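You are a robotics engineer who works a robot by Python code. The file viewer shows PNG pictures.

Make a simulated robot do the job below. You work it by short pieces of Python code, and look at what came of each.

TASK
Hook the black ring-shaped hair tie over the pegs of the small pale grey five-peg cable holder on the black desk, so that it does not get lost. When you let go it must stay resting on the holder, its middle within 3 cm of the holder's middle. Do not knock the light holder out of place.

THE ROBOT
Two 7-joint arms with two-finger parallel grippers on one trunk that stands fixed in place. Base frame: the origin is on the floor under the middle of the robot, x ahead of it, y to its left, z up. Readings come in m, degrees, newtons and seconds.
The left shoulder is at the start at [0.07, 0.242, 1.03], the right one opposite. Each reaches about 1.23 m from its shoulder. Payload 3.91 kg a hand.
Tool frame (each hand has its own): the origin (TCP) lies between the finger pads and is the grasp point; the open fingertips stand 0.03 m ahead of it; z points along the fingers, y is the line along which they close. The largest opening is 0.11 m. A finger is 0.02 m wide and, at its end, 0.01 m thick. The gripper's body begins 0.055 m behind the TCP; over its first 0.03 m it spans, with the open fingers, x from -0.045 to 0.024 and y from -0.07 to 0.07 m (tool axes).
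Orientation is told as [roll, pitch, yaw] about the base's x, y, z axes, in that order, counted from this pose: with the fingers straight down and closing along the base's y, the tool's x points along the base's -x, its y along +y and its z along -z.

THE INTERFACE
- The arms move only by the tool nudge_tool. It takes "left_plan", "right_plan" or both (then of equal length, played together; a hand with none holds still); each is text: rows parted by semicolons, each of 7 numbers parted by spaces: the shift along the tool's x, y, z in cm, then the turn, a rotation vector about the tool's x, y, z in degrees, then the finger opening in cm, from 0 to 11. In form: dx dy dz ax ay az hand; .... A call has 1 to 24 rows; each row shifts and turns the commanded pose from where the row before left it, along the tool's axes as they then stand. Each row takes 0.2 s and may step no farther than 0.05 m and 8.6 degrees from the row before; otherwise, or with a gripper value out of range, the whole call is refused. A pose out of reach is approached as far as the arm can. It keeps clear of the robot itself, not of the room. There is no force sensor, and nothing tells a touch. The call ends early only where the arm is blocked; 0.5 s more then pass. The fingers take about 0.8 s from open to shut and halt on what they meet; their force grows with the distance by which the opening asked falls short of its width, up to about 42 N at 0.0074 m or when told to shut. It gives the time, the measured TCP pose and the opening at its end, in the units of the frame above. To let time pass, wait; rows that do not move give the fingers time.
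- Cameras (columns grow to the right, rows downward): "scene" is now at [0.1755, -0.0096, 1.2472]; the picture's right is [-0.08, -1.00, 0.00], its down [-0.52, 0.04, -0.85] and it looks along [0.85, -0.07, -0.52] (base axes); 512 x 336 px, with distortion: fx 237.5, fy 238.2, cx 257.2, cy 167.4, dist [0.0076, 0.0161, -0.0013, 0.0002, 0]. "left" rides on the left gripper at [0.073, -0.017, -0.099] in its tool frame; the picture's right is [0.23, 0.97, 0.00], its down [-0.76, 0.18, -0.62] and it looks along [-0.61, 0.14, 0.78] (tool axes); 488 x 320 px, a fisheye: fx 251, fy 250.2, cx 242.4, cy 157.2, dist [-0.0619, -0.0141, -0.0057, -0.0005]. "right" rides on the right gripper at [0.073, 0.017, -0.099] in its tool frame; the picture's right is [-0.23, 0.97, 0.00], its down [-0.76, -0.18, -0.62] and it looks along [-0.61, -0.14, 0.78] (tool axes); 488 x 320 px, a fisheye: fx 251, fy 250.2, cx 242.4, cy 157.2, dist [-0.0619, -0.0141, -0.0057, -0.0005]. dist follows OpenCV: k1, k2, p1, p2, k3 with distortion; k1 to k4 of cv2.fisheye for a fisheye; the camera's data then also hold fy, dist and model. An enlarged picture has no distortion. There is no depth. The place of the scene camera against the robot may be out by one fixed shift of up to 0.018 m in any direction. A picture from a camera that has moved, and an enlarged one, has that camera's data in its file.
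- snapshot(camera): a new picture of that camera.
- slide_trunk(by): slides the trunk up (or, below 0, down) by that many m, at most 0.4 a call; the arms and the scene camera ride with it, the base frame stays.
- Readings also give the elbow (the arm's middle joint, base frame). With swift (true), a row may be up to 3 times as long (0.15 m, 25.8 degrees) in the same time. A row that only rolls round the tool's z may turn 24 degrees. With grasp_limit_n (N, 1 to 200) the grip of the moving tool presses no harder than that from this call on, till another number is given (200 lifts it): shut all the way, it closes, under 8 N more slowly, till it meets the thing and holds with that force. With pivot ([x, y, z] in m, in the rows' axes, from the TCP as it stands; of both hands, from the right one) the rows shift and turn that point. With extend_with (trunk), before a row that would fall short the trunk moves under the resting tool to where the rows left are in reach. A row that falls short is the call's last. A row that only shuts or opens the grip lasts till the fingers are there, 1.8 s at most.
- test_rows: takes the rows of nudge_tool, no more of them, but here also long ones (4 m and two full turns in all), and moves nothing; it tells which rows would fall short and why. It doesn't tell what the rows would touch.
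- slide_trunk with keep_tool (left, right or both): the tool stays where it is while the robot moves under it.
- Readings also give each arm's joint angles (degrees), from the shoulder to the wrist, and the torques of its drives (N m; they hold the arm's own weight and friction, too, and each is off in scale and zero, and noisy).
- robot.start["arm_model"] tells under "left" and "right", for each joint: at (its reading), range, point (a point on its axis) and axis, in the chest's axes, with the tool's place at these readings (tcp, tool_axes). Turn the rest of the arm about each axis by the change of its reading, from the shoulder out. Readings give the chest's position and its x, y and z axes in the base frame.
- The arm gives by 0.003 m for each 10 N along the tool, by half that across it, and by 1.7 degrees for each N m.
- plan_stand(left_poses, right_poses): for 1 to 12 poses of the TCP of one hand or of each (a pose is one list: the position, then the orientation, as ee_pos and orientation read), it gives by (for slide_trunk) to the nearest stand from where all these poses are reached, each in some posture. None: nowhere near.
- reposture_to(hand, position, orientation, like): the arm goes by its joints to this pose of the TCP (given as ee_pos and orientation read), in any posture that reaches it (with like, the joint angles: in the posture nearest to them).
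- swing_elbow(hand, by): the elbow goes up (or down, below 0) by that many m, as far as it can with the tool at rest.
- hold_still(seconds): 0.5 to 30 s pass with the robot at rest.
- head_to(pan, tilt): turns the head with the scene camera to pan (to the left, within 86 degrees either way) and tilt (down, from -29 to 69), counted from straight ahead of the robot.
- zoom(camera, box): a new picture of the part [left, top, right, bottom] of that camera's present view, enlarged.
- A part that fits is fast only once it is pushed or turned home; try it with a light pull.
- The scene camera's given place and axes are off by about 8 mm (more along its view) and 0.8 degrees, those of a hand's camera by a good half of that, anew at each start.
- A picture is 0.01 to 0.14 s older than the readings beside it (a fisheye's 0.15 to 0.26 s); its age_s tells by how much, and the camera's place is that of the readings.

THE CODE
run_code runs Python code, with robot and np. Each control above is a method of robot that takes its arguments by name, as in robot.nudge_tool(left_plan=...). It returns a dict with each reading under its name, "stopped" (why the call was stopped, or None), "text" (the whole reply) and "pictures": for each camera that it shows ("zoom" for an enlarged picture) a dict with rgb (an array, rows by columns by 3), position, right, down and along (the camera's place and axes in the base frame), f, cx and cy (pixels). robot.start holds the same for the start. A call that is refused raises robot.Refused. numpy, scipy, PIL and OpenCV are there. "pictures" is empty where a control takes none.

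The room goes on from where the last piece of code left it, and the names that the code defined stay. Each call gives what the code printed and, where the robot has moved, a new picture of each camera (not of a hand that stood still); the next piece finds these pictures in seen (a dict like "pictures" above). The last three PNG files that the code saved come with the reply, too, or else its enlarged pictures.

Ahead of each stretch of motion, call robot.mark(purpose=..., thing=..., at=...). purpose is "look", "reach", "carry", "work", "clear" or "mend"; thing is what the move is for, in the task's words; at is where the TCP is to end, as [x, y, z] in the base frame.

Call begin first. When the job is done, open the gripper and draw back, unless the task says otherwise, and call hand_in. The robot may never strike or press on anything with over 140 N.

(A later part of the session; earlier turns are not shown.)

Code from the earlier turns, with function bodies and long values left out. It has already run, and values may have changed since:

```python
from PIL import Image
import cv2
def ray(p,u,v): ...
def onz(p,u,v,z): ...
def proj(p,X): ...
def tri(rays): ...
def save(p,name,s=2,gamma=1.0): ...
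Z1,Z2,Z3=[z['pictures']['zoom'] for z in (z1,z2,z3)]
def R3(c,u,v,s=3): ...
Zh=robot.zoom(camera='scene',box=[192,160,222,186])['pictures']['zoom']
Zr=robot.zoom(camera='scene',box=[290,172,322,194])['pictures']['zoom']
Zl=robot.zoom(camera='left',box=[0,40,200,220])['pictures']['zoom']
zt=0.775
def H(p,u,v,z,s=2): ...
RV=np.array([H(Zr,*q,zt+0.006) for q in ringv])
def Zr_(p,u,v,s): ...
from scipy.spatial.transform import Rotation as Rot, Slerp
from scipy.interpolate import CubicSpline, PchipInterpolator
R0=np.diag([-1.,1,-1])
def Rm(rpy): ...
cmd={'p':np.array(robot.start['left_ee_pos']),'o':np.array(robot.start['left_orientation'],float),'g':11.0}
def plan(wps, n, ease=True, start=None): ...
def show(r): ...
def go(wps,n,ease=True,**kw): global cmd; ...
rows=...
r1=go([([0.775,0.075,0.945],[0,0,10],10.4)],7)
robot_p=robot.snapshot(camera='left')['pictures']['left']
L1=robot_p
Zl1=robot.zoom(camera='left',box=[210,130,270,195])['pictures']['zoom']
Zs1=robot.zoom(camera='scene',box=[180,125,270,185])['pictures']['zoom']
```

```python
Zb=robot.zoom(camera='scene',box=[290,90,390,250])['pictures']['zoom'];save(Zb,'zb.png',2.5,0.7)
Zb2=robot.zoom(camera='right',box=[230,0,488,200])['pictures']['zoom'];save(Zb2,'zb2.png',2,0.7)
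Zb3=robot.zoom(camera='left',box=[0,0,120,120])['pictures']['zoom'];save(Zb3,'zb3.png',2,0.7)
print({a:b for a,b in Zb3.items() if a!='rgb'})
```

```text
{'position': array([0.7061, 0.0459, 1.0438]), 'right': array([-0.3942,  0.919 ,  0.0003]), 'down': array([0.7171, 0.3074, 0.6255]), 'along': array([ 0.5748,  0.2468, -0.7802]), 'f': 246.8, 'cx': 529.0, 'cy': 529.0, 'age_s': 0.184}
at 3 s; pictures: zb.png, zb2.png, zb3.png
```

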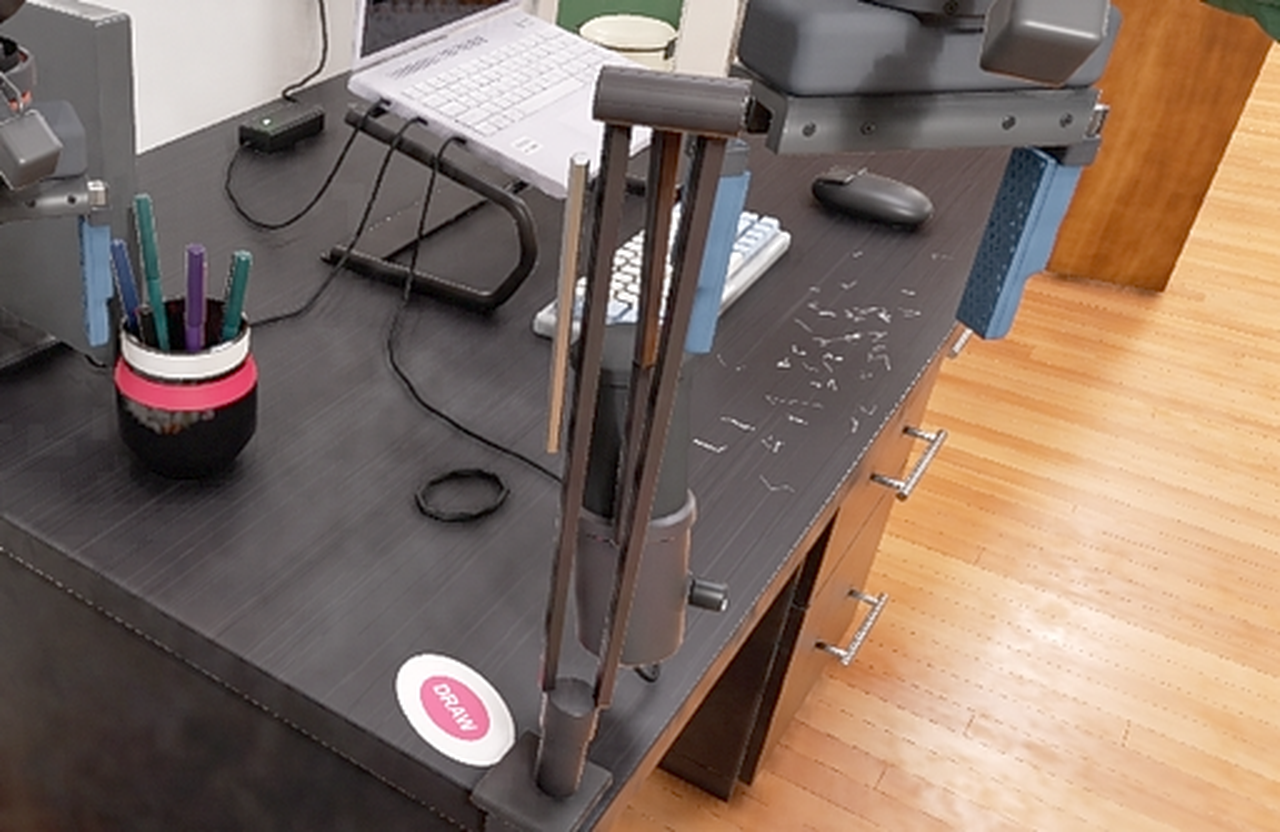

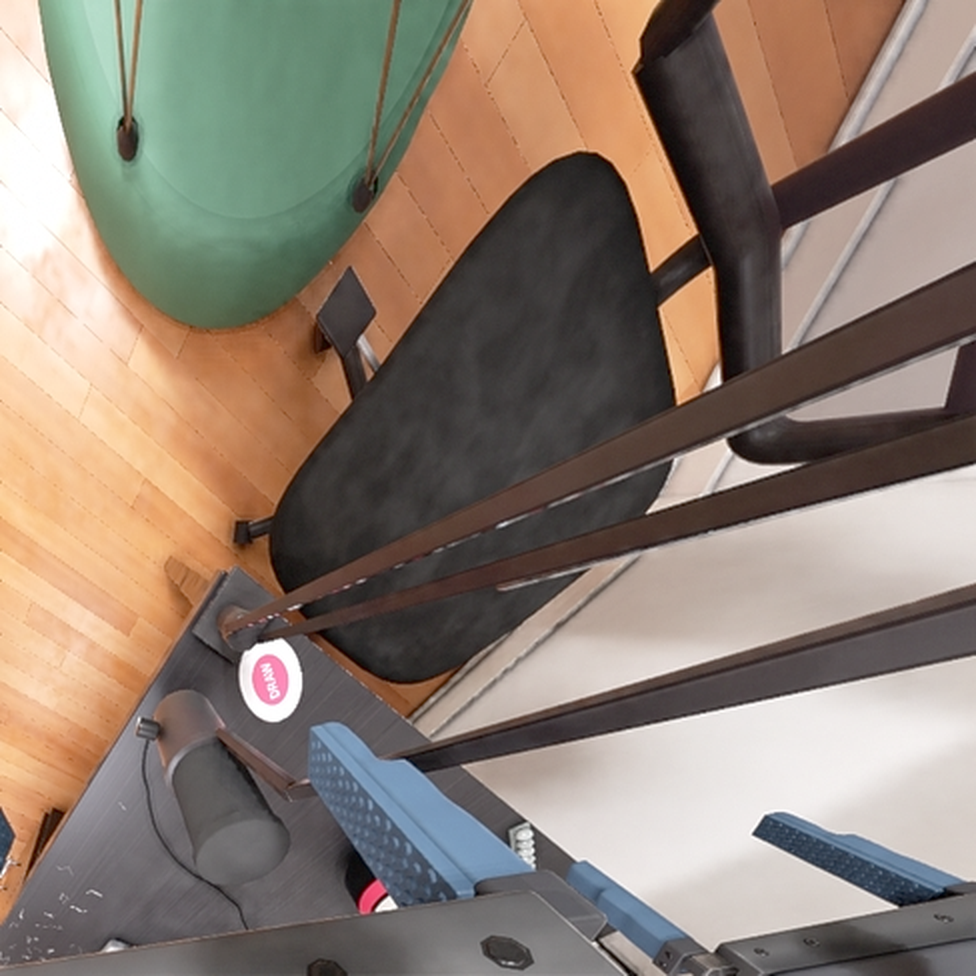

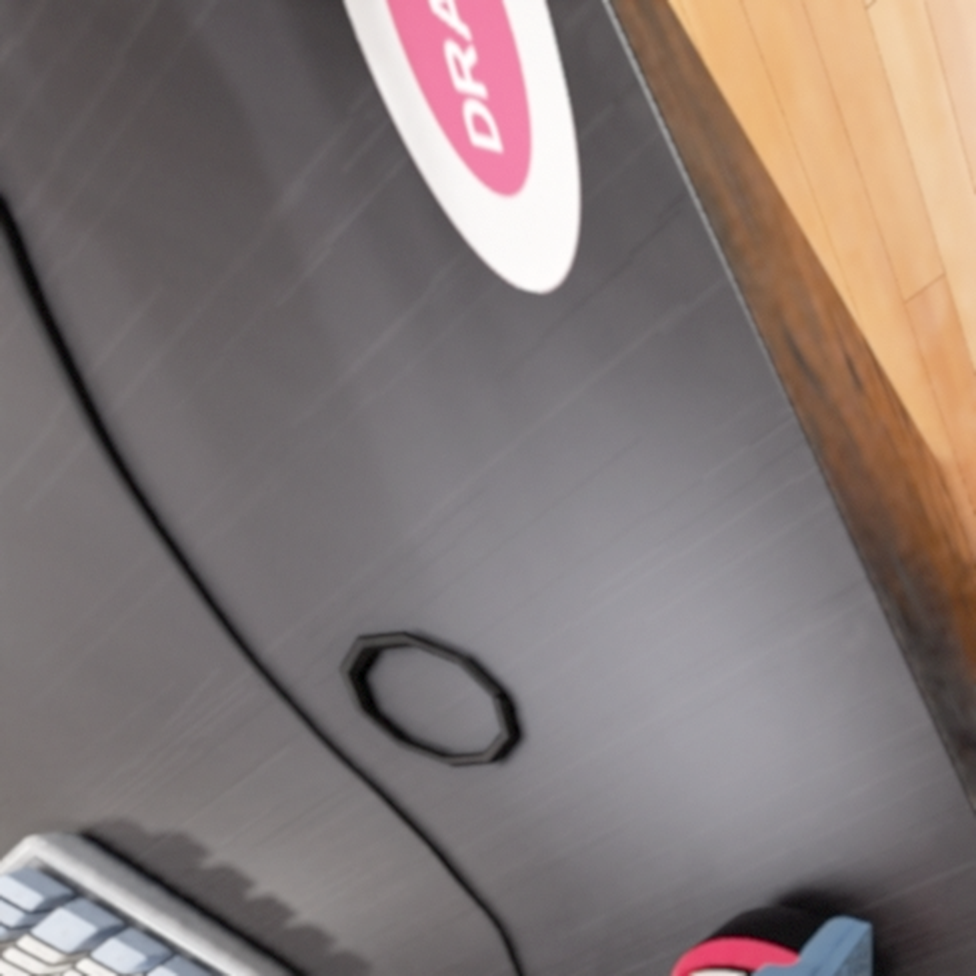

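```python
print('mic top',tri([Zr_(Zb,635,345,2.5),Zr_(Zb2,242,845,2)]))
print('knob',tri([Zr_(Zb,715,597,2.5),Zr_(Zb2,143,728,2)]))
# second boom arm: plane from the right camera, rays from the scene
o,d1=Zr_(Zb2,410,760,2);_,d2=Zr_(Zb2,976,622,2);n=np.cross(d1,d2)
for q in [(668,135),(645,365),(635,420)]:
    a,d=Zr_(Zb,*q,2.5);print('arm2',a+d*((o-a)@n)/(d@n))
o,d1=Zr_(Zb2,280,632,2);_,d2=Zr_(Zb2,976,440,2);n=np.cross(d1,d2)
for q in [(618,130),(550,680),(580,160),(552,450)]:
    a,d=Zr_(Zb,*q,2.5);print('arm1',a+d*((o-a)@n)/(d@n))
for q in [(295,793),(222,733)]:
    for z in (0.9,0.95,1.0): print('yoke',q,H(Zb2,*q,z))
Zq=robot.zoom(camera='left',box=[0,0,250,90])['pictures']['zoom'];save(Zq,'zq.png',2,0.7)
print({a:b for a,b in Zq.items() if a!='rgb'})
```

```text
mic top (array([ 0.6428, -0.2402,  0.9867]), [0.002714512230218269, 0.0027145122302184425])
knob (array([ 0.6161, -0.289 ,  0.8641]), [0.001319954782409092, 0.0013199547824091784])
arm2 [ 0.4992 -0.1654  1.1382]
arm2 [ 0.598  -0.2221  1.0053]
arm2 [ 0.636  -0.2419  0.954 ]
arm1 [ 0.5004 -0.1512  1.1396]
arm1 [ 0.5775 -0.1982  0.8532]
arm1 [ 0.5026 -0.1426  1.1303]
arm1 [ 0.5353 -0.1629  1.0087]
yoke (295, 793) [ 0.6754 -0.1885  0.9   ]
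yoke (295, 793) [ 0.6398 -0.2042  0.95  ]
yoke (295, 793) [ 0.6042 -0.2199  1.    ]
yoke (222, 733) [ 0.6174 -0.2356  0.9   ]
yoke (222, 733) [ 0.5937 -0.2416  0.95  ]
yoke (222, 733) [ 0.5701 -0.2476  1.    ]
{'position': array([0.7061, 0.0459, 1.0438]), 'right': array([-0.3942,  0.919 ,  0.0003]), 'down': array([0.7171, 0.3074, 0.6255]), 'along': array([ 0.5748,  0.2468, -0.7802]), 'f': 223.8, 'cx': 479.7, 'cy': 479.7, 'age_s': 0.184}
at 3 s; pictures: zq.png
```

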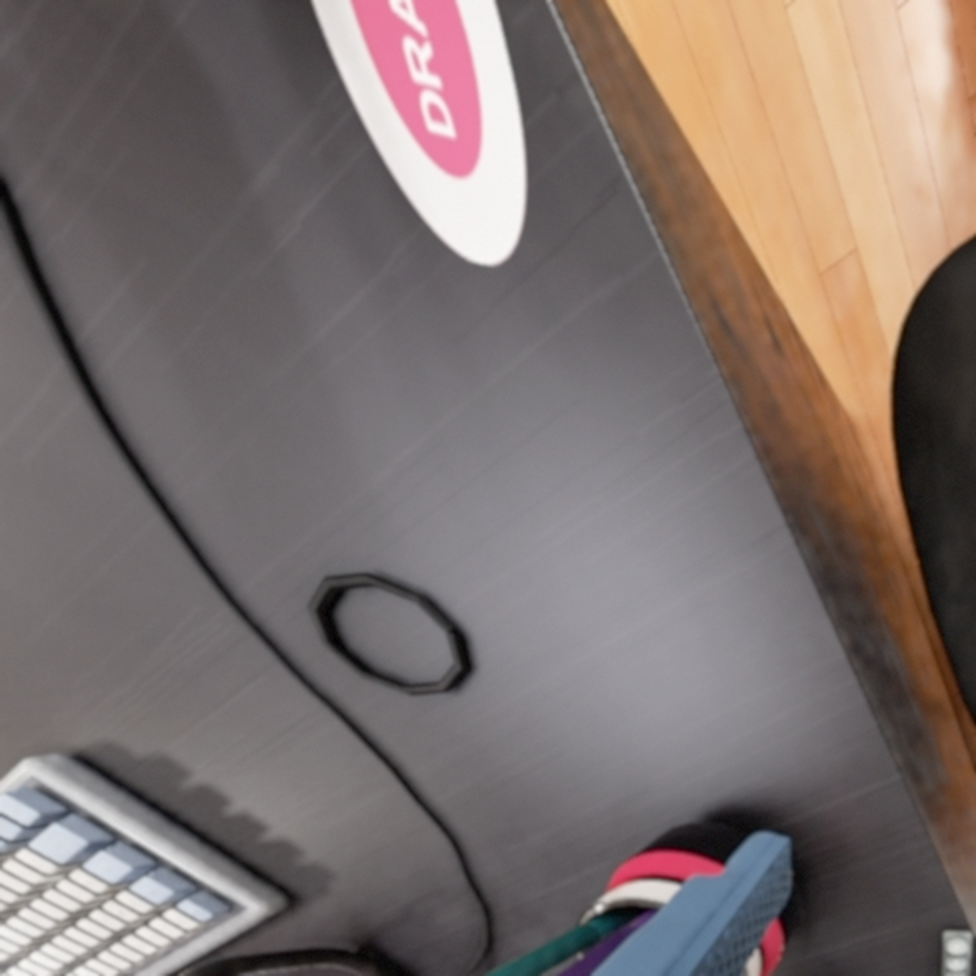

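```python
r2=go([([0.785,-0.07,0.925],[0,0,16],10.0),([0.826,-0.212,0.865],[0,0,22],9.5)],9)
L2=robot.snapshot(camera='left')['pictures']['left']
print({a:b for a,b in L2.items() if a!='rgb'})
uv=proj(L2,[[0.826,-0.215,0.772]])[0];print(uv)
Zl2=robot.zoom(camera='left',box=[int(uv[0]-75),max(0,int(uv[1]-65)),int(uv[0]+75),int(uv[1]+85)])['pictures']['zoom'];save(Zl2,'zl2.png',2,0.8)
Zs2=robot.zoom(camera='scene',box=[265,130,345,200])['pictures']['zoom'];save(Zs2,'zs2.png',2,0.7)
```

```text
{'stopped': None, 'time_s': 5.8, 'left_ee_pos': [0.8263, -0.2106, 0.866], 'left_orientation': [0.3, 0.1, 21.8], 'left_finger_gap': 0.0955, 'left_joint angles': [87.7, 4.3, -82.4, 74.8, 85.3, -96.4, 91.9], 'left_joint torques': [56.24, -4.66, 18.8, 0.04, -0.05, 0.21, 0.28], 'left_elbow': [0.6112, 0.2473, 1.0114], 'chest position': [0.0104, -0.0036, 1.028]}
{'position': array([ 0.7651, -0.2546,  0.9646]), 'right': array([-0.5739,  0.819 ,  0.0058]), 'down': array([0.6422, 0.4455, 0.6239]), 'along': array([ 0.5083,  0.3618, -0.7815]), 'f': 251.0, 'cx': 242.4, 'cy': 157.2, 'fy': 250.2, 'dist': array([-0.0619, -0.0141, -0.0057, -0.0005]), 'model': 'fisheye', 'age_s': 0.168}
[237.9219  79.3342]
at 6 s; pictures: scene, left, zl2.png, zs2.png
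```

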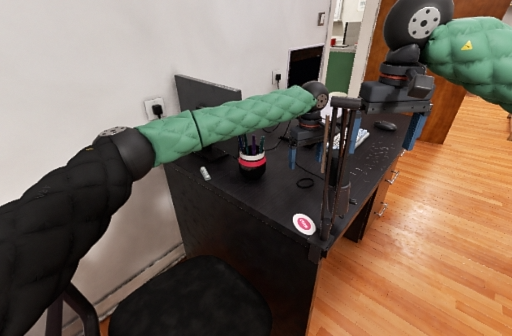

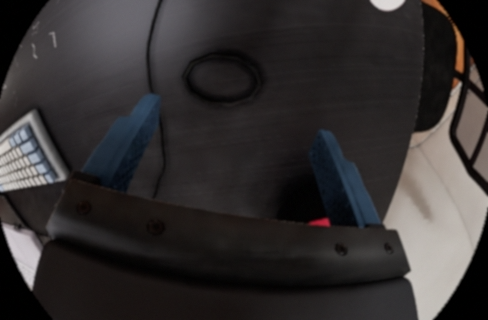

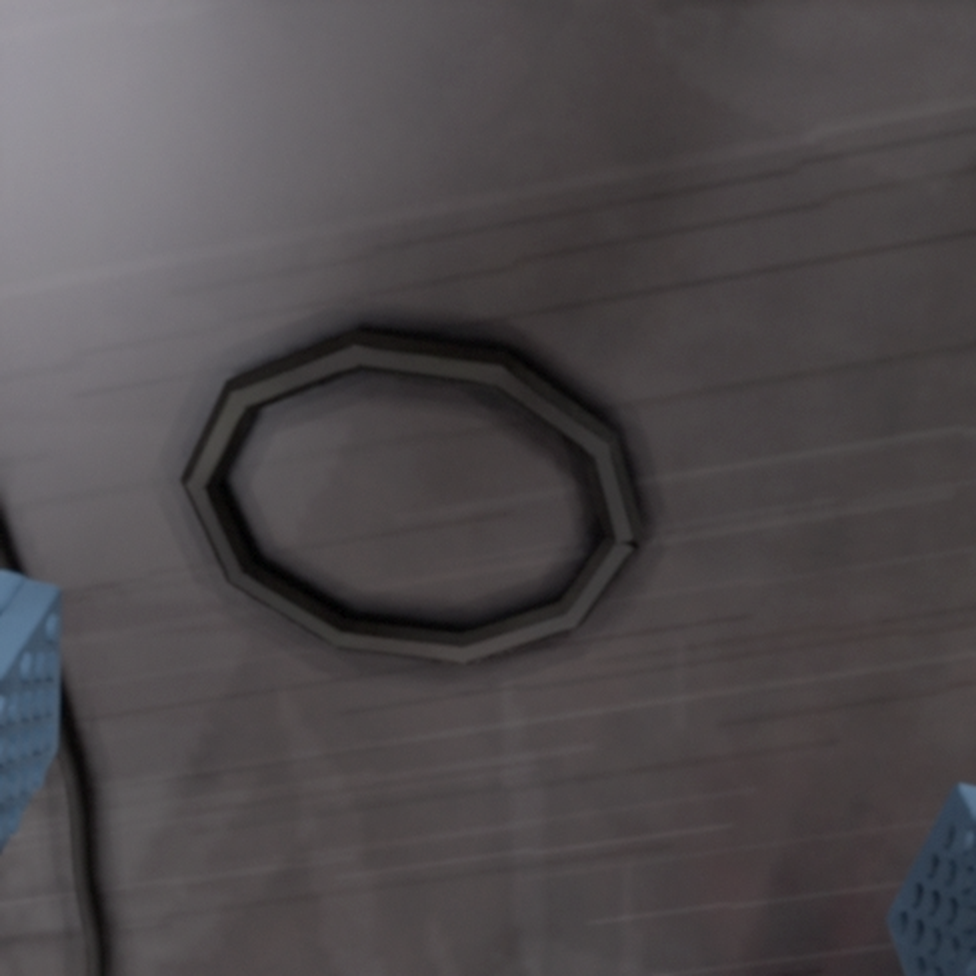

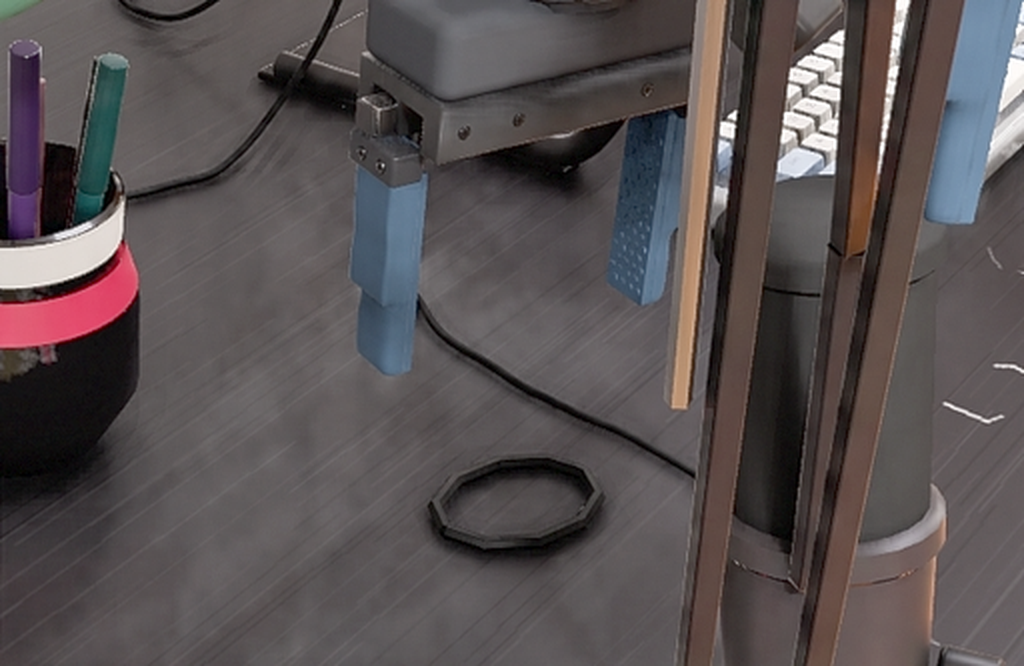

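```python
Fa=robot.zoom(camera='left',box=[120,80,190,150])['pictures']['zoom']
Fb=robot.zoom(camera='left',box=[285,115,355,185])['pictures']['zoom']
Fs=robot.zoom(camera='scene',box=[284,150,328,180])['pictures']['zoom']
def tool2base(r,X):
    return np.array(r['left_ee_pos'])+np.atleast_2d(X)@Rm(r['left_orientation']).T
def draw(p,pts,name,s=2,gamma=0.7):
    im=(255*(p['rgb']/255.)**gamma).astype(np.uint8)
    im=np.array(Image.fromarray(im).resize((int(im.shape[1]*s),int(im.shape[0]*s)),Image.LANCZOS))
    for u,v in (proj(p,pts)+.5)*s-.5:
        if abs(u)<5000 and abs(v)<5000: cv2.circle(im,(int(round(u)),int(round(v))),3,(255,0,0),-1)
    Image.fromarray(im).save(name)
g=r2['left_finger_gap']/2
tips=tool2base(r2,[[sx*0.01,sy*g,0.03] for sx in (1,-1) for sy in (1,-1)])
draw(Fa,tips,'fa.png');draw(Fb,tips,'fb.png');draw(Fs,tips,'fs.png')
for F in (Fa,Fb,Fs): print((proj(F,tips)+.5)*2-.5)
```

```text
[[2473.4138  643.0461]
 [ 664.5836  256.101 ]
 [2325.8533  932.8118]
 [ 653.074   604.8858]]
[[  480.3921   170.281 ]
 [-1499.018   -253.1546]
 [  318.916    487.3727]
 [-1511.613    128.522 ]]
[[175.1523 514.0612]
 [714.0065 360.8663]
 [ 98.9768 447.4405]
 [631.0244 300.1652]]
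at 6 s; pictures: fa.png, fb.png, fs.png
```

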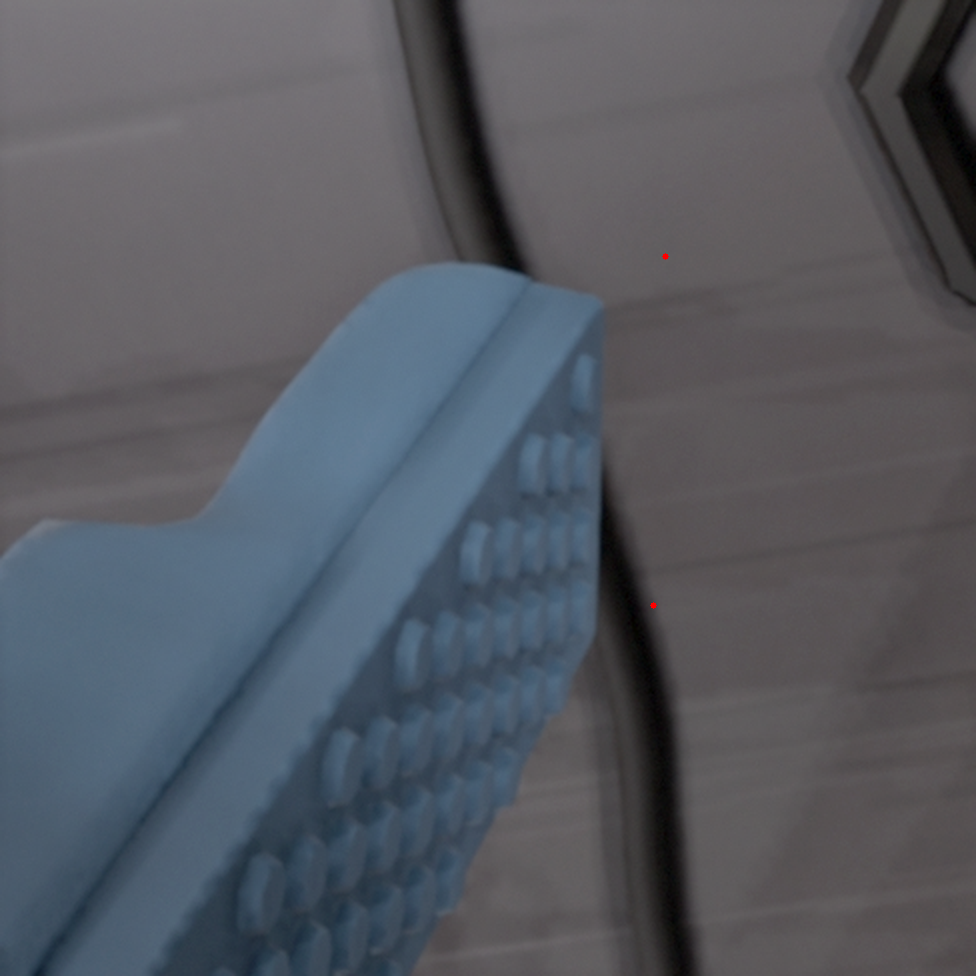

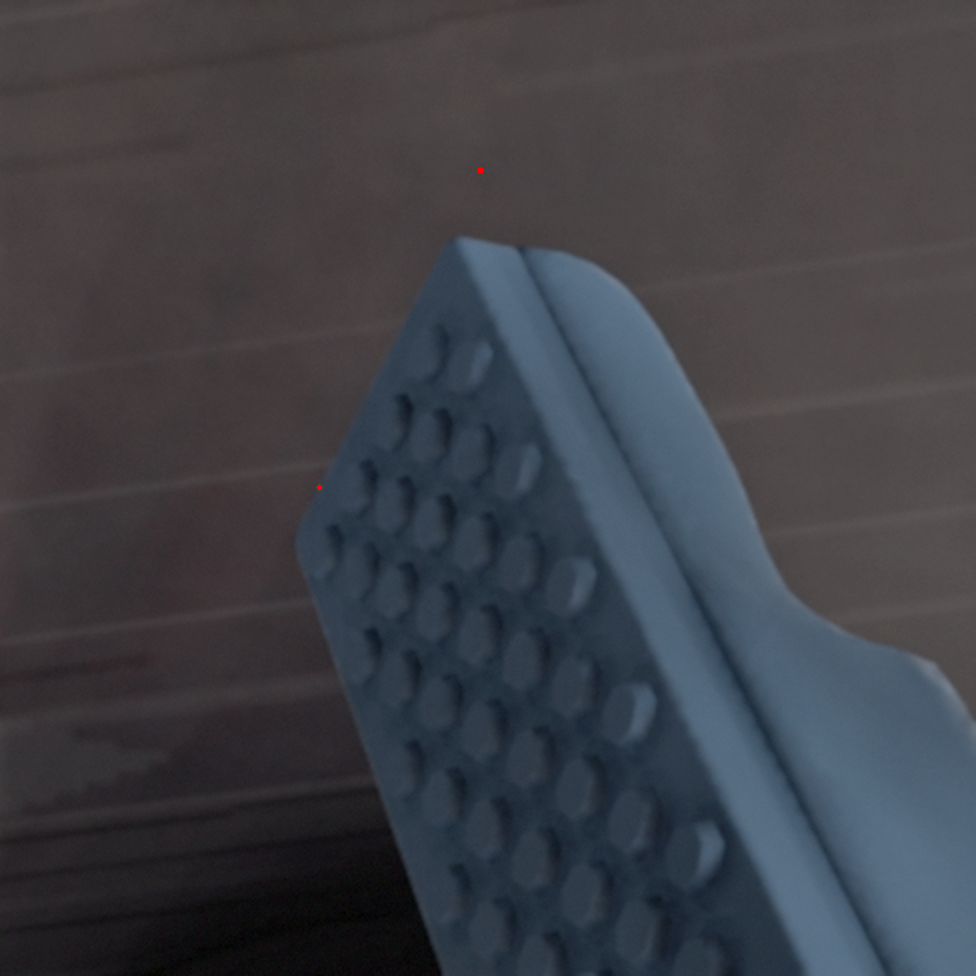

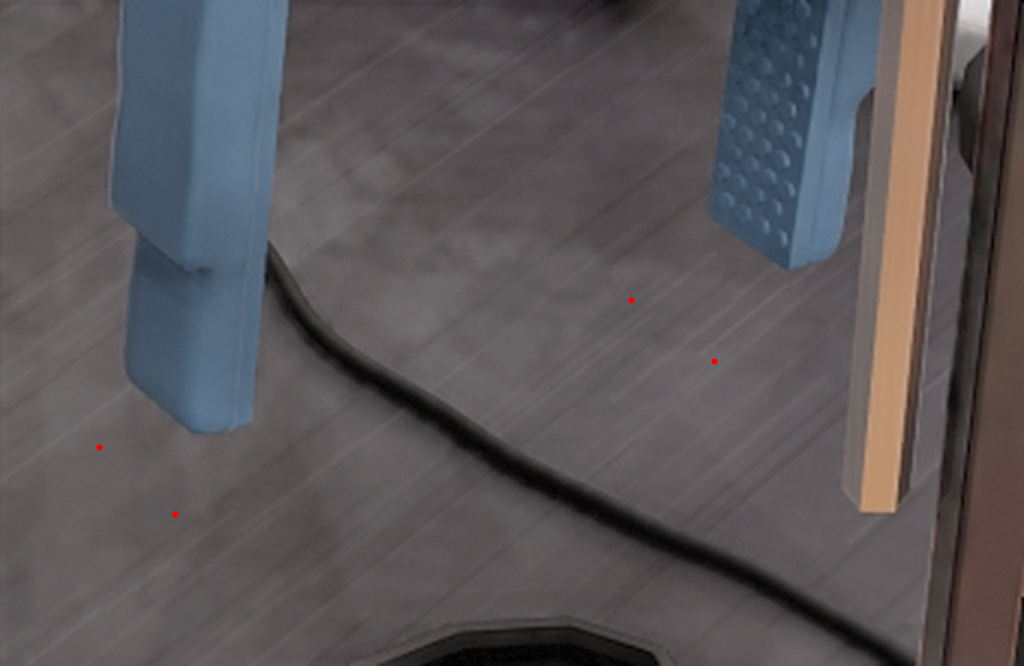

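```python
Ra=robot.zoom(camera='left',box=[178,35,270,120])['pictures']['zoom']
Rs=robot.zoom(camera='scene',box=[292,173,320,193])['pictures']['zoom']
def stretch(p,name,box=None,s=2):
    im=p['rgb'].astype(float)
    if box: im=im[box[1]:box[3],box[0]:box[2]]
    lo,hi=np.percentile(im,0.2),np.percentile(im,80)
    im=np.clip((im-lo)/(hi-lo),0,1)**0.7*230
    Image.fromarray(im.astype(np.uint8)).resize((int(im.shape[1]*s),int(im.shape[0]*s)),Image.BICUBIC).save(name)
stretch(Ra,'ra.png');stretch(Rs,'rs.png');stretch(Zb3,'rb.png',[160,300,280,400],8)
```

```text
at 6 s; pictures: ra.png, rs.png, rb.png
```

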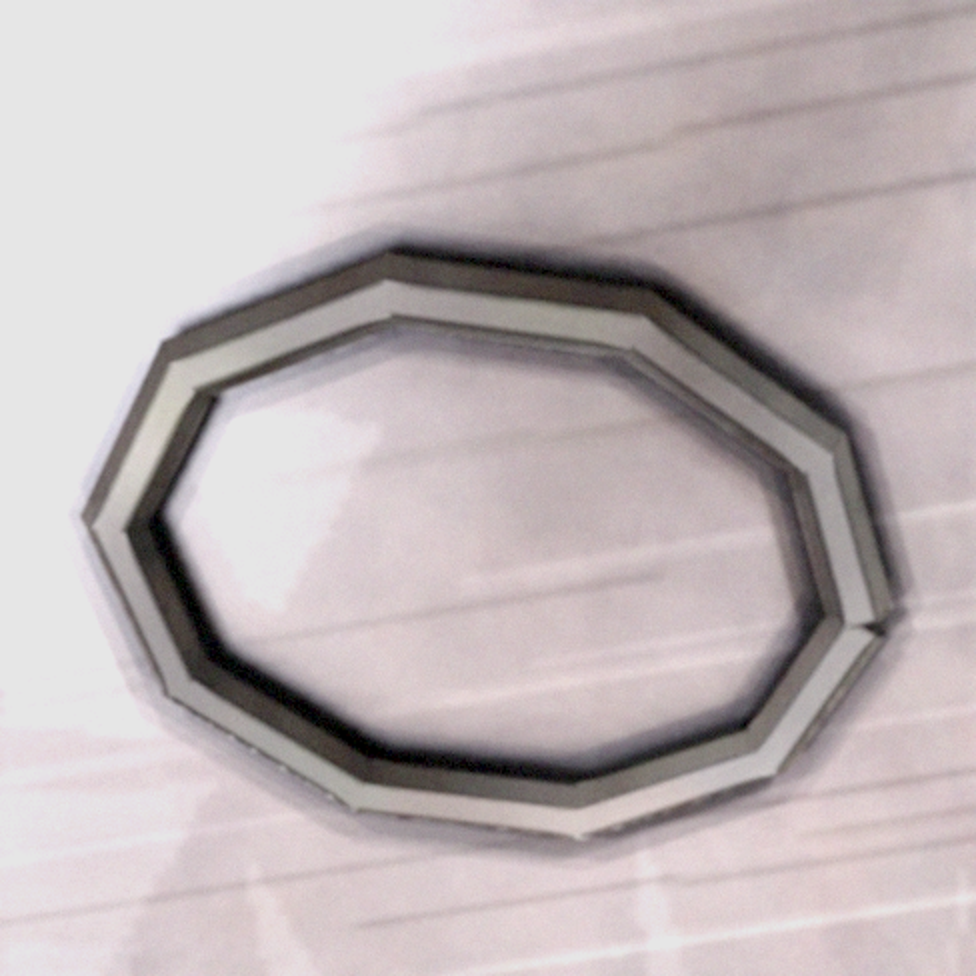

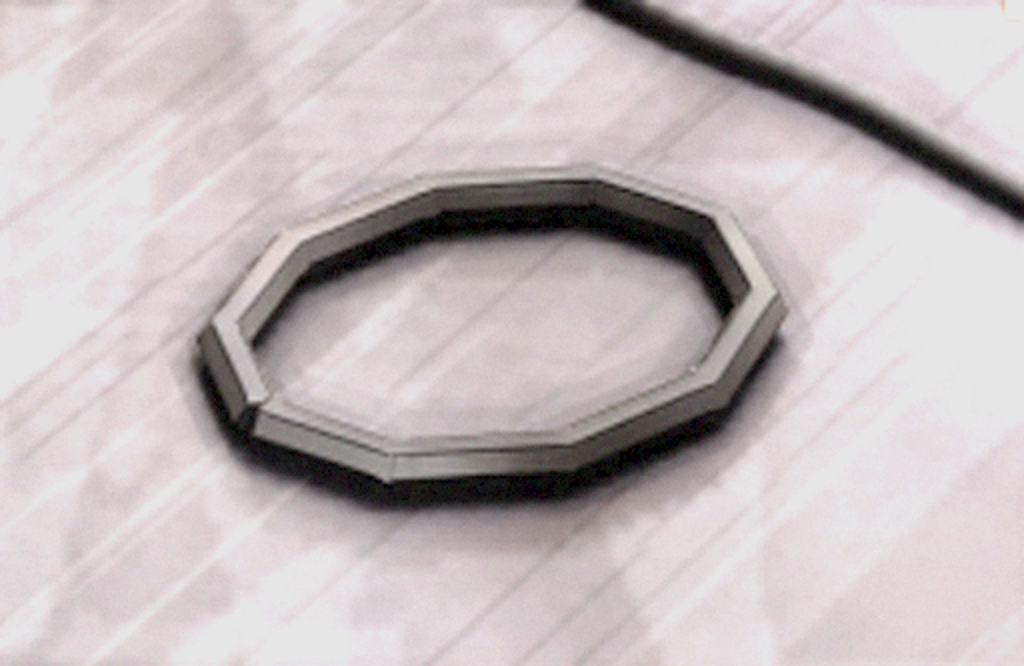

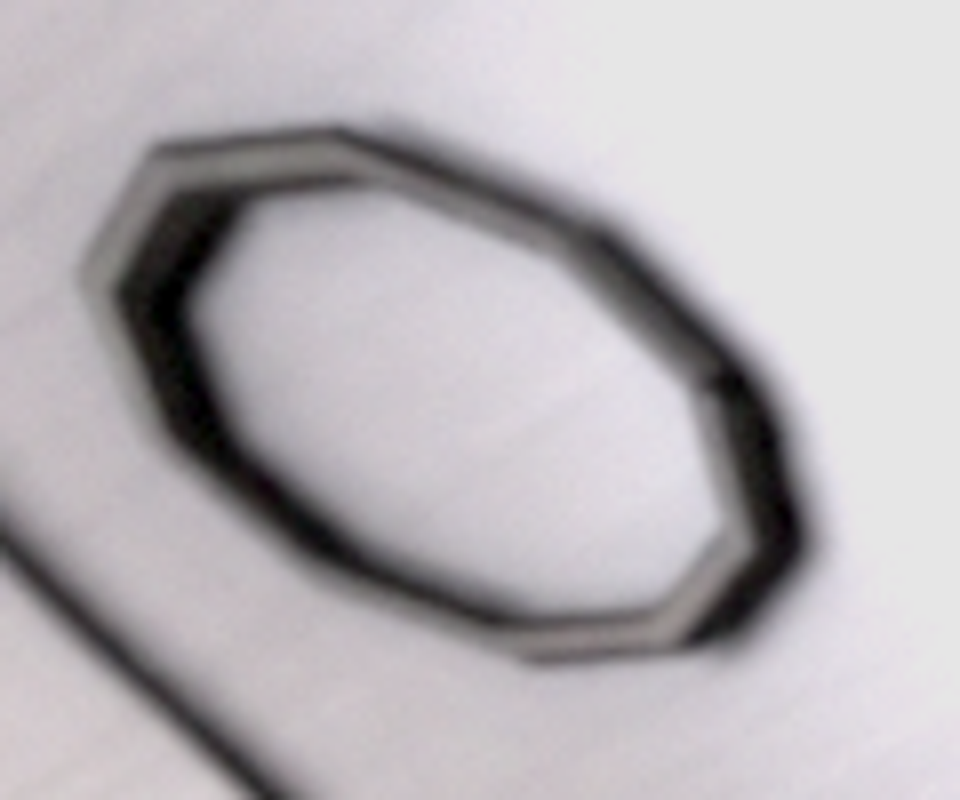

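```python
from scipy.optimize import least_squares
def px(u,v,s=2,off=(0,0)): return np.array([(u+.5)/s-.5+off[0],(v+.5)/s-.5+off[1]])
def corr(p,x):
    A=np.stack([p['right'],p['down'],p['along']],1)
    U,_,Vt=np.linalg.svd(A);A=U@Vt
    B=A@Rot.from_rotvec(x[3:6]).as_matrix()
    q=dict(p);q['position']=p['position']+A@x[:3];q['right'],q['down'],q['along']=B.T
    return q
obs=[] # (cam, pic, key, uv, sigma m)
ra=[(765,764),(578,821),(361,796),(180,686),(111,527),(184,377),(390,298),(640,334),(818,462),(860,628)]
rs=[(226,322),(293,237),(432,183),(592,173),(718,209),(764,290),(703,378),(566,438),(393,448),(260,401)]
rb=[(738,538),(672,628),(525,635),(325,575),(165,435),(100,283),(168,172),(335,155),(565,247),(705,390)]
for i in range(10):
    obs+=[('L',Ra,('r',i),px(*ra[i]),.0006),('S',Rs,('r',i),px(*rs[i]),.001),('L',Zb3,('r',i),px(*rb[i],8,(160,300)),.002)]
obs+=[('L',Zl,('rc',),px(54,325),.002)]
def tipobs(c,p,r,sx,sy,u,v,sg): obs.append((c,p,('t',r,sx,sy),px(u,v),sg))
tipobs('L',Fa,r2,1,-1,604,300,.0004);tipobs('L',Fa,r2,-1,-1,595,642,.0004);tipobs('L',Fb,r2,1,1,458,234,.0004);tipobs('L',Fb,r2,-1,1,293,543,.0004)
tipobs('S',Fs,r2,1,1,251,424,.0007);tipobs('S',Fs,r2,1,-1,790,270,.0007);tipobs('S',Fs,r2,-1,-1,707,213,.0007)
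tipobs('S',Zs1,r1,1,1,209,404,.001);tipobs('S',Zs1,r1,1,-1,618,350,.001)
pts={'p1':[0.88,0.106,0.78],'p5':[0.94,0.128,0.78],'bnl':[0.87,0.11,0.775],'bnr':[0.878,0.093,0.775],'bfl':[0.94,0.14,0.775],'purple':[0.865,-0.05,0.935]}
for k,a,b in [('p1',(541,434),(506,298)),('p5',(425,222),(482,783)),('bnl',(490,518),(624,204)),('bnr',(637,479),(396,201)),('bfl',(348,249),(583,793))]:
    obs+=[('S',Zh,('p',k),px(*a),.0007),('L',Zl1,('p',k),px(*b),.0007)]
obs+=[('S',Zs1,('p','purple'),px(841,143),.001),('S',Zs2,('p','purple'),px(25,48),.001),('L',Zl,('p','purple'),px(20,455),.003),('L',L1,('p','purple'),px(178,525,3),.003)]
def solve():
    keys=list(pts)
    x0=np.r_[np.zeros(12),0,0,0,0.775,RV[:,:2].ravel(),np.array([pts[k] for k in keys]).ravel()]
    def getX(x,key):
        rv=np.c_[x[16:36].reshape(10,2),np.full(10,x[15])]
        if key[0]=='r': return rv[key[1]]
        if key[0]=='rc': return rv.mean(0)-[0,0,.002]
        if key[0]=='t':
            r,sx,sy=key[1:];return tool2base(r,[sx*(0.01+x[12]),sy*(r['left_finger_gap']/2+x[13]),0.03+x[14]])[0]
        i=keys.index(key[1]);return x[36+3*i:39+3*i]
    def res(x,raw=False):
        out=[]
        for c,p,key,uv,sg in obs:
            q=corr(p,x[:6] if c=='L' else x[6:12]);X=getX(x,key)
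            e=(proj(q,X)[0]-uv)/p['f']*abs((X-q['position'])@q['along'])
            out+=list(e if raw else e/sg)
        if raw: return np.array(out).reshape(-1,2)
        out+=list(x[:3]/.003)+list(x[3:6]/.006)+list(x[6:9]/.012)+list(x[9:12]/.012)+[x[12]/.001,x[13]/.001,x[14]/.0007]
        return np.array(out)
    s=least_squares(res,x0,x_scale=0.001)
    C=np.linalg.inv(s.jac.T@s.jac)
    x=s.x
    print('cost',2*s.cost,len(s.fun)-len(x));print('L',x[:3],np.degrees(x[3:6]),'S',x[6:9],np.degrees(x[9:12]),'tip',x[12:15],'ring top z',x[15],'+-',C[15,15]**.5)
    for i,k in enumerate(keys): print(k,x[36+3*i:39+3*i],np.sqrt(np.diag(C)[36+3*i:39+3*i]))
    return x,res(x,True),{k:x[36+3*i:39+3*i] for i,k in enumerate(keys)}
X,E,PT=solve()
rv=X[16:36].reshape(10,2);rc=rv.mean(0);print('ring c',rc,np.linalg.norm(rv-rc,axis=1),np.degrees(np.arctan2(*(rv-rc).T[::-1])))
print('long',np.linalg.norm(rv[9]-rv[4]),np.degrees(np.arctan2(*(rv[9]-rv[4])[::-1])),(rv[9]+rv[4])/2)
for o,e in zip(obs,E):
    if np.abs(e).max()>.0008: print(o[0],o[2][0],o[2][-2:] if o[2][0]=='t' else o[2][1:],e*1000)
```

```text
cost 21.576309246843707 69
L [ 0.0017 -0.002   0.0003] [ 0.258   0.1831 -0.4881] S [-0.0017  0.016  -0.0151] [ 0.2592 -0.8932  0.3092] tip [-0.0001  0.0008 -0.0001] ring top z 0.7550348961812992 +- 0.0009959863801348291
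p1 [0.898  0.1293 0.7599] [0.0031 0.0013 0.0036]
p5 [0.9592 0.1533 0.7596] [0.005  0.002  0.0048]
bnl [0.8876 0.1368 0.753 ] [0.0028 0.0013 0.0035]
bnr [0.8967 0.1167 0.7523] [0.003  0.0012 0.0035]
bfl [0.9605 0.1658 0.7547] [0.0049 0.0021 0.0048]
purple [ 0.861  -0.0442  0.9332] [0.0021 0.0009 0.0013]
ring c [ 0.8373 -0.2223] [0.0308 0.025  0.0252 0.0311 0.034  0.0309 0.0251 0.0253 0.0311 0.034 ] [  90.0936   52.2253    3.1367  -35.1806  -62.3038  -89.37   -127.9896
 -177.106   144.9043  117.6117]
long 0.06796358812982252 117.65394290842629 [ 0.8373 -0.2222]
L r (1,) [-0.87   0.186]
L r (2,) [-1.9523  1.1281]
L r (8,) [-1.5001 -0.8906]
L rc () [1.8174 2.4858]
L p ('purple',) [ 0.1921 -1.0465]
L p ('purple',) [-0.0737  1.2266]
at 6 s; pictures: none, as the robot has not moved
```

```python
cL=lambda p: corr(p,X[:6]); cS=lambda p: corr(p,X[6:12])
print('cable',[H(cL(Fa),*q,0.752) for q in [(430,30),(490,250),(640,650),(665,950)]])
print('mic',tri([Zr_(cS(Zb),635,345,2.5),Zr_(Zb2,242,845,2)]))
rows,c=plan([([0.8373,-0.2222,0.792],[0,0,-62.3],7.2)],13)
t=robot.test_rows(left_plan=rows)['text'];print(t)
if 'every row' in t:
    robot.mark(purpose='reach',thing='black hair tie',at=[0.8373,-0.2222,0.781])
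    r3=go([([0.8373,-0.2222,0.792],[0,0,-62.3],7.2)],13)
    L3=robot.snapshot(camera='left')['pictures']['left']
    uv=proj(cL(L3),[[0.8373,-0.2222,0.755]])[0];print(uv)
    Ra3=robot.zoom(camera='left',box=[int(uv[0]-85),max(0,int(uv[1]-80)),int(uv[0]+85),int(uv[1]+90)])['pictures']['zoom'];save(Ra3,'ra3.png',2,0.7)
    Rs3=robot.zoom(camera='scene',box=[284,166,328,196])['pictures']['zoom'];save(Rs3,'rs3.png',2,0.6)
```

```text
cable [array([ 0.8701, -0.2824,  0.752 ]), array([ 0.8841, -0.272 ,  0.752 ]), array([ 0.9116, -0.2471,  0.752 ]), array([ 0.9411, -0.2315,  0.752 ])]
mic (array([ 0.6559, -0.2396,  0.9672]), [0.0009641622199577878, 0.0009641622199579175])
every row is in reach
{'stopped': None, 'time_s': 9.1, 'left_ee_pos': [0.8358, -0.2212, 0.7926], 'left_orientation': [-0.1, 0.3, -62.4], 'left_finger_gap': 0.0722, 'left_joint angles': [84.8, 2.8, -86.9, 71.4, 83.8, -90.8, 6.0], 'left_joint torques': [58.79, -5.31, 17.55, 0.55, -0.24, 0.36, 0.29], 'left_elbow': [0.6106, 0.2307, 0.9858], 'chest position': [0.011, -0.0046, 1.0344]}
[235.0365 118.39  ]
at 9 s; pictures: scene, left, ra3.png, rs3.png
```

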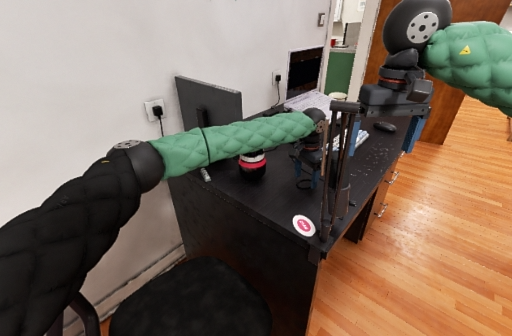

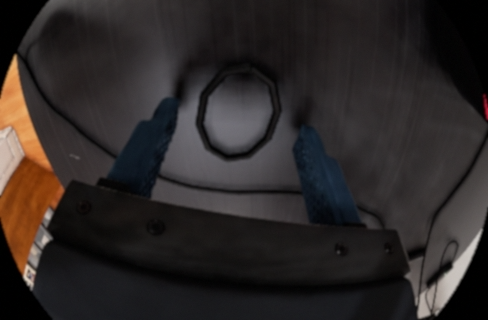

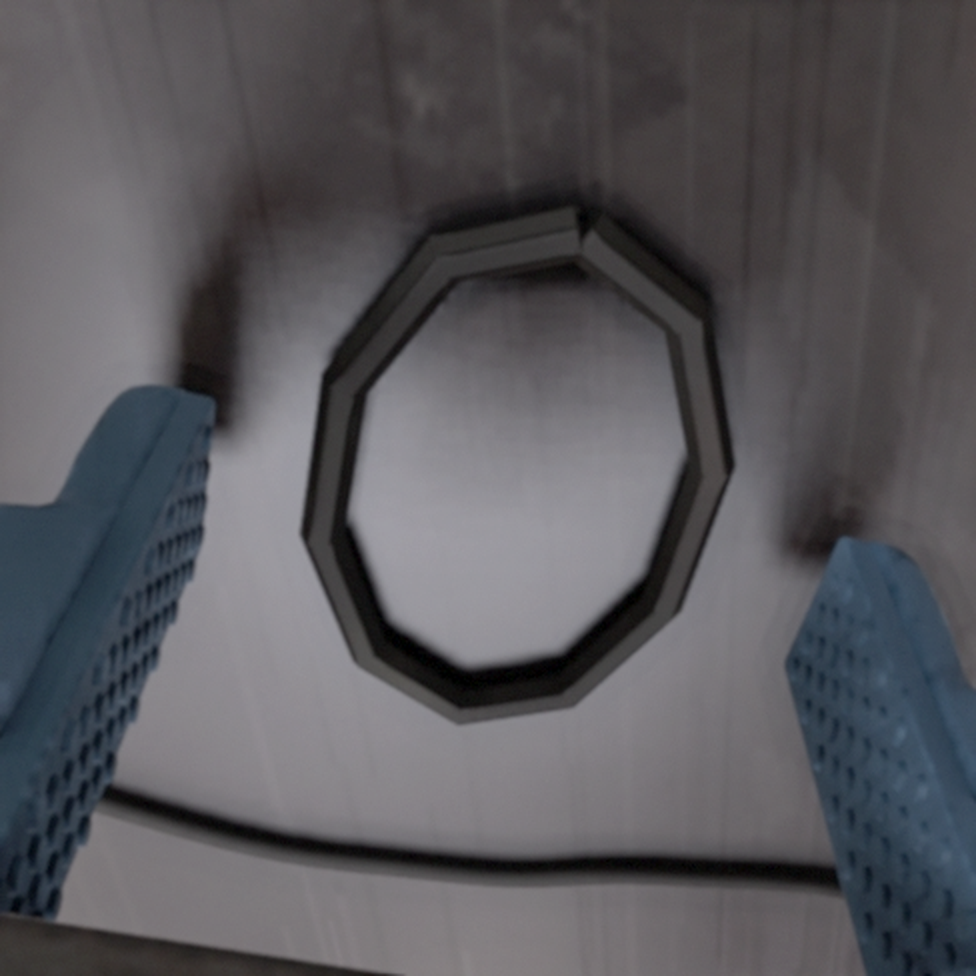

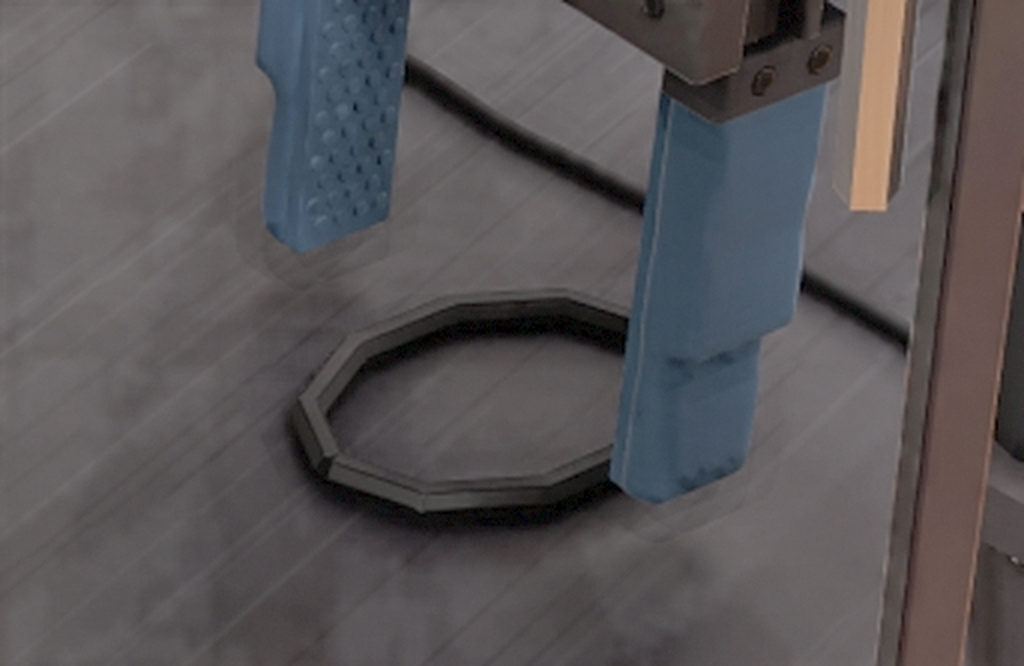

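```python
ra3=[(685,326),(712,470),(665,607),(565,700),(460,713),(372,658),(320,540),(342,388),(445,265),(582,247)]
for i in range(10): obs.append(('L',Ra3,('r',i),px(*ra3[i]),.0006))
for i,q in {0:(310,400),1:(357,343),2:(455,300),3:(566,294),7:(548,482),8:(425,487),9:(334,457)}.items(): obs.append(('S',Rs3,('r',i),px(*q),.001))
tipobs('L',Ra3,r3,1,-1,215,400,.0004);tipobs('L',Ra3,r3,1,1,843,536,.0004);tipobs('L',Ra3,r3,-1,1,785,664,.0004)
tipobs('S',Rs3,r3,1,1,301,252,.0006);tipobs('S',Rs3,r3,-1,1,388,217,.0006);tipobs('S',Rs3,r3,1,-1,610,478,.0006)
X,E,PT=solve()
rv=X[16:36].reshape(10,2);rc=rv.mean(0);print('ring c',rc,np.linalg.norm(rv-rc,axis=1))
print('long',np.linalg.norm(rv[9]-rv[4]),np.degrees(np.arctan2(*(rv[9]-rv[4])[::-1])))
def base2tool(r,P): return (np.atleast_2d(P)-np.array(r['left_ee_pos']))@Rm(r['left_orientation'])
print(base2tool(r3,np.c_[rv,np.full(10,X[15])]))
for o,e in zip(obs,E):
    if np.abs(e).max()>.0008: print(o[0],o[2][0],o[2][-2:] if o[2][0]=='t' else o[2][1:],e*1000)
print('tube width',np.linalg.norm(H(cL(Ra3),311,460,.7528)-H(cL(Ra3),355,464,.7528)),'top facet',np.linalg.norm(H(cL(Ra3),440,254,.755)-H(cL(Ra3),452,277,.755)))
```

```text
cost 201.35433345923937 115
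L [-0.0007 -0.0026  0.001 ] [ 0.312   0.5438 -0.4619] S [-0.002   0.0065 -0.0155] [-0.4992 -0.8938  0.2285] tip [-0.0004  0.0009 -0.0001] ring top z 0.7521022921115513 +- 0.0007787266872776047
p1 [0.8999 0.1302 0.7557] [0.0027 0.0011 0.0031]
p5 [0.9631 0.1549 0.7536] [0.0043 0.0017 0.004 ]
bnl [0.8892 0.1376 0.749 ] [0.0025 0.0012 0.003 ]
bnr [0.8985 0.1175 0.7481] [0.0026 0.001  0.003 ]
bfl [0.9643 0.1676 0.7488] [0.0042 0.0018 0.004 ]
purple [ 0.8621 -0.0439  0.9318] [0.002  0.0009 0.0013]
ring c [ 0.8383 -0.2229] [0.0309 0.0251 0.0252 0.0314 0.0341 0.031  0.0252 0.0255 0.0312 0.0339]
long 0.06802806691453649 117.75850361854643
[[ 0.0247  0.0155  0.0406]
 [ 0.0079  0.0242  0.0405]
 [-0.0131  0.0245  0.0404]
 [-0.0307  0.0158  0.0403]
 [-0.037   0.0017  0.0403]
 [-0.0305 -0.0123  0.0404]
 [-0.0133 -0.0215  0.0405]
 [ 0.0078 -0.0217  0.0406]
 [ 0.0249 -0.0128  0.0407]
 [ 0.0311  0.0015  0.0407]]
L r (0,) [ 0.8224 -0.243 ]
L r (2,) [-1.6133  1.1392]
L r (3,) [-0.8785 -0.2489]
L r (7,) [ 1.0654 -0.6904]
L r (8,) [-0.8969 -0.9174]
L rc () [-0.0772  1.7818]
L t (1, -1) [1.3032 0.7883]
L t (-1, -1) [1.1776 0.3525]
L t (1, 1) [1.2822 1.2402]
L t (-1, 1) [1.7115 0.7608]
S t (1, 1) [ 0.0583 -1.0187]
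S t (1, -1) [ 0.3711 -0.9624]
S t (-1, -1) [ 1.1    -0.8225]
L p ('purple',) [0.6268 1.9276]
L t (1, -1) [-2.3675 -1.4513]
L t (1, 1) [-1.6227 -1.0634]
L t (-1, 1) [-1.6771 -1.2462]
tube width 0.005351225473974114 top facet 0.0027567304065592825
at 9 s; pictures: none, as the robot has not moved
```

```python
for nm,r,p in [('0',robot.start,Zl),('1',r1,Zl1),('1b',r1,Zb3),('2',r2,Fa),('2b',r2,Fb),('2c',r2,Ra),('3',r3,Ra3),('3L',r3,L3)]:
    R=Rm(r['left_orientation'])
    print(nm,base2tool(r,p['position'])[0],R.T@p['right'],R.T@p['along'],p['f'],p['cx'],p['cy'])
sn=robot.snapshot(camera='left');print(sn['text'])
print(r3['text'])
g=r3['left_finger_gap']/2
tips=tool2base(r3,[[sx*0.01,sy*g,0.03] for sx in (1,-1) for sy in (1,-1)])
draw(L3,tips,'l3.png',3,0.6)
g=r2['left_finger_gap']/2
tips=tool2base(r2,[[sx*0.01,sy*g,0.03] for sx in (1,-1) for sy in (1,-1)])
draw(L2,tips,'l2.png',3,0.6)
```

```text
0 [ 0.0713 -0.0177 -0.0987] [ 0.2283  0.9736 -0.0001] [-0.6084  0.1428  0.7807] 113.8 243.8 243.8
1 [ 0.0716 -0.0159 -0.0996] [0.2269 0.9739 0.0006] [-0.6064  0.1408  0.7826] 1820.5 262.2 204.5
1b [ 0.0716 -0.0159 -0.0996] [0.2269 0.9739 0.0006] [-0.6064  0.1408  0.7826] 246.8 529.0 529.0
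2 [ 0.0733 -0.0176 -0.0986] [ 0.2287  0.9736 -0.0003] [-0.6077  0.1431  0.7812] 1376.4 780.6 510.9
2b [ 0.0733 -0.0176 -0.0986] [ 0.2287  0.9736 -0.0003] [-0.6077  0.1431  0.7812] 1506.2 -258.9 292.4
2c [ 0.0733 -0.0176 -0.0986] [ 0.2287  0.9736 -0.0003] [-0.6077  0.1431  0.7812] 1170.8 344.1 659.6
3 [ 0.072  -0.0136 -0.0988] [ 0.2265  0.974  -0.0002] [-0.6089  0.1418  0.7806] 616.1 267.6 349.7
3L [ 0.072  -0.0136 -0.0988] [ 0.2265  0.974  -0.0002] [-0.6089  0.1418  0.7806] 251.0 242.4 157.2
taken
time_s: 9.1
left_ee_pos: [0.8358, -0.2212, 0.7926]
left_orientation: [-0.1, 0.3, -62.4]
left_finger_gap: 0.0722
left_joint angles: [84.8, 2.8, -86.9, 71.4, 83.8, -90.8, 6.0]
left_joint torques: [58.79, -5.31, 17.55, 0.55, -0.24, 0.36, 0.29]
left_elbow: [0.6106, 0.2307, 0.9858]
right_ee_pos: [0.5755, -0.2827, 1.0449]
right_orientation: [0.0, 0.1, 0.0]
right_finger_gap: 0.11
right_joint angles: [83.5, 58.5, -55.4, 126.4, -75.2, 115.2, -109.9]
right_joint torques: [33.23, 4.33, 13.19, -2.96, -0.21, -0.1, 0.17]
right_elbow: [0.3785, -0.6866, 1.0173]
left joints allow a turn about the tool's z of: [170.0, -170.0]
trunk travel left (down, up): [-0.475, 0.465]
chest position: [0.011, -0.0046, 1.0344]
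chest axes: [[0.9999, 0.0, -0.0101], [0.0, 1.0, 0.004], [0.0101, -0.004, 0.9999]]
head pan, tilt: [-4.6, 30.9]
at 9 s; pictures: l3.png, l2.png
```

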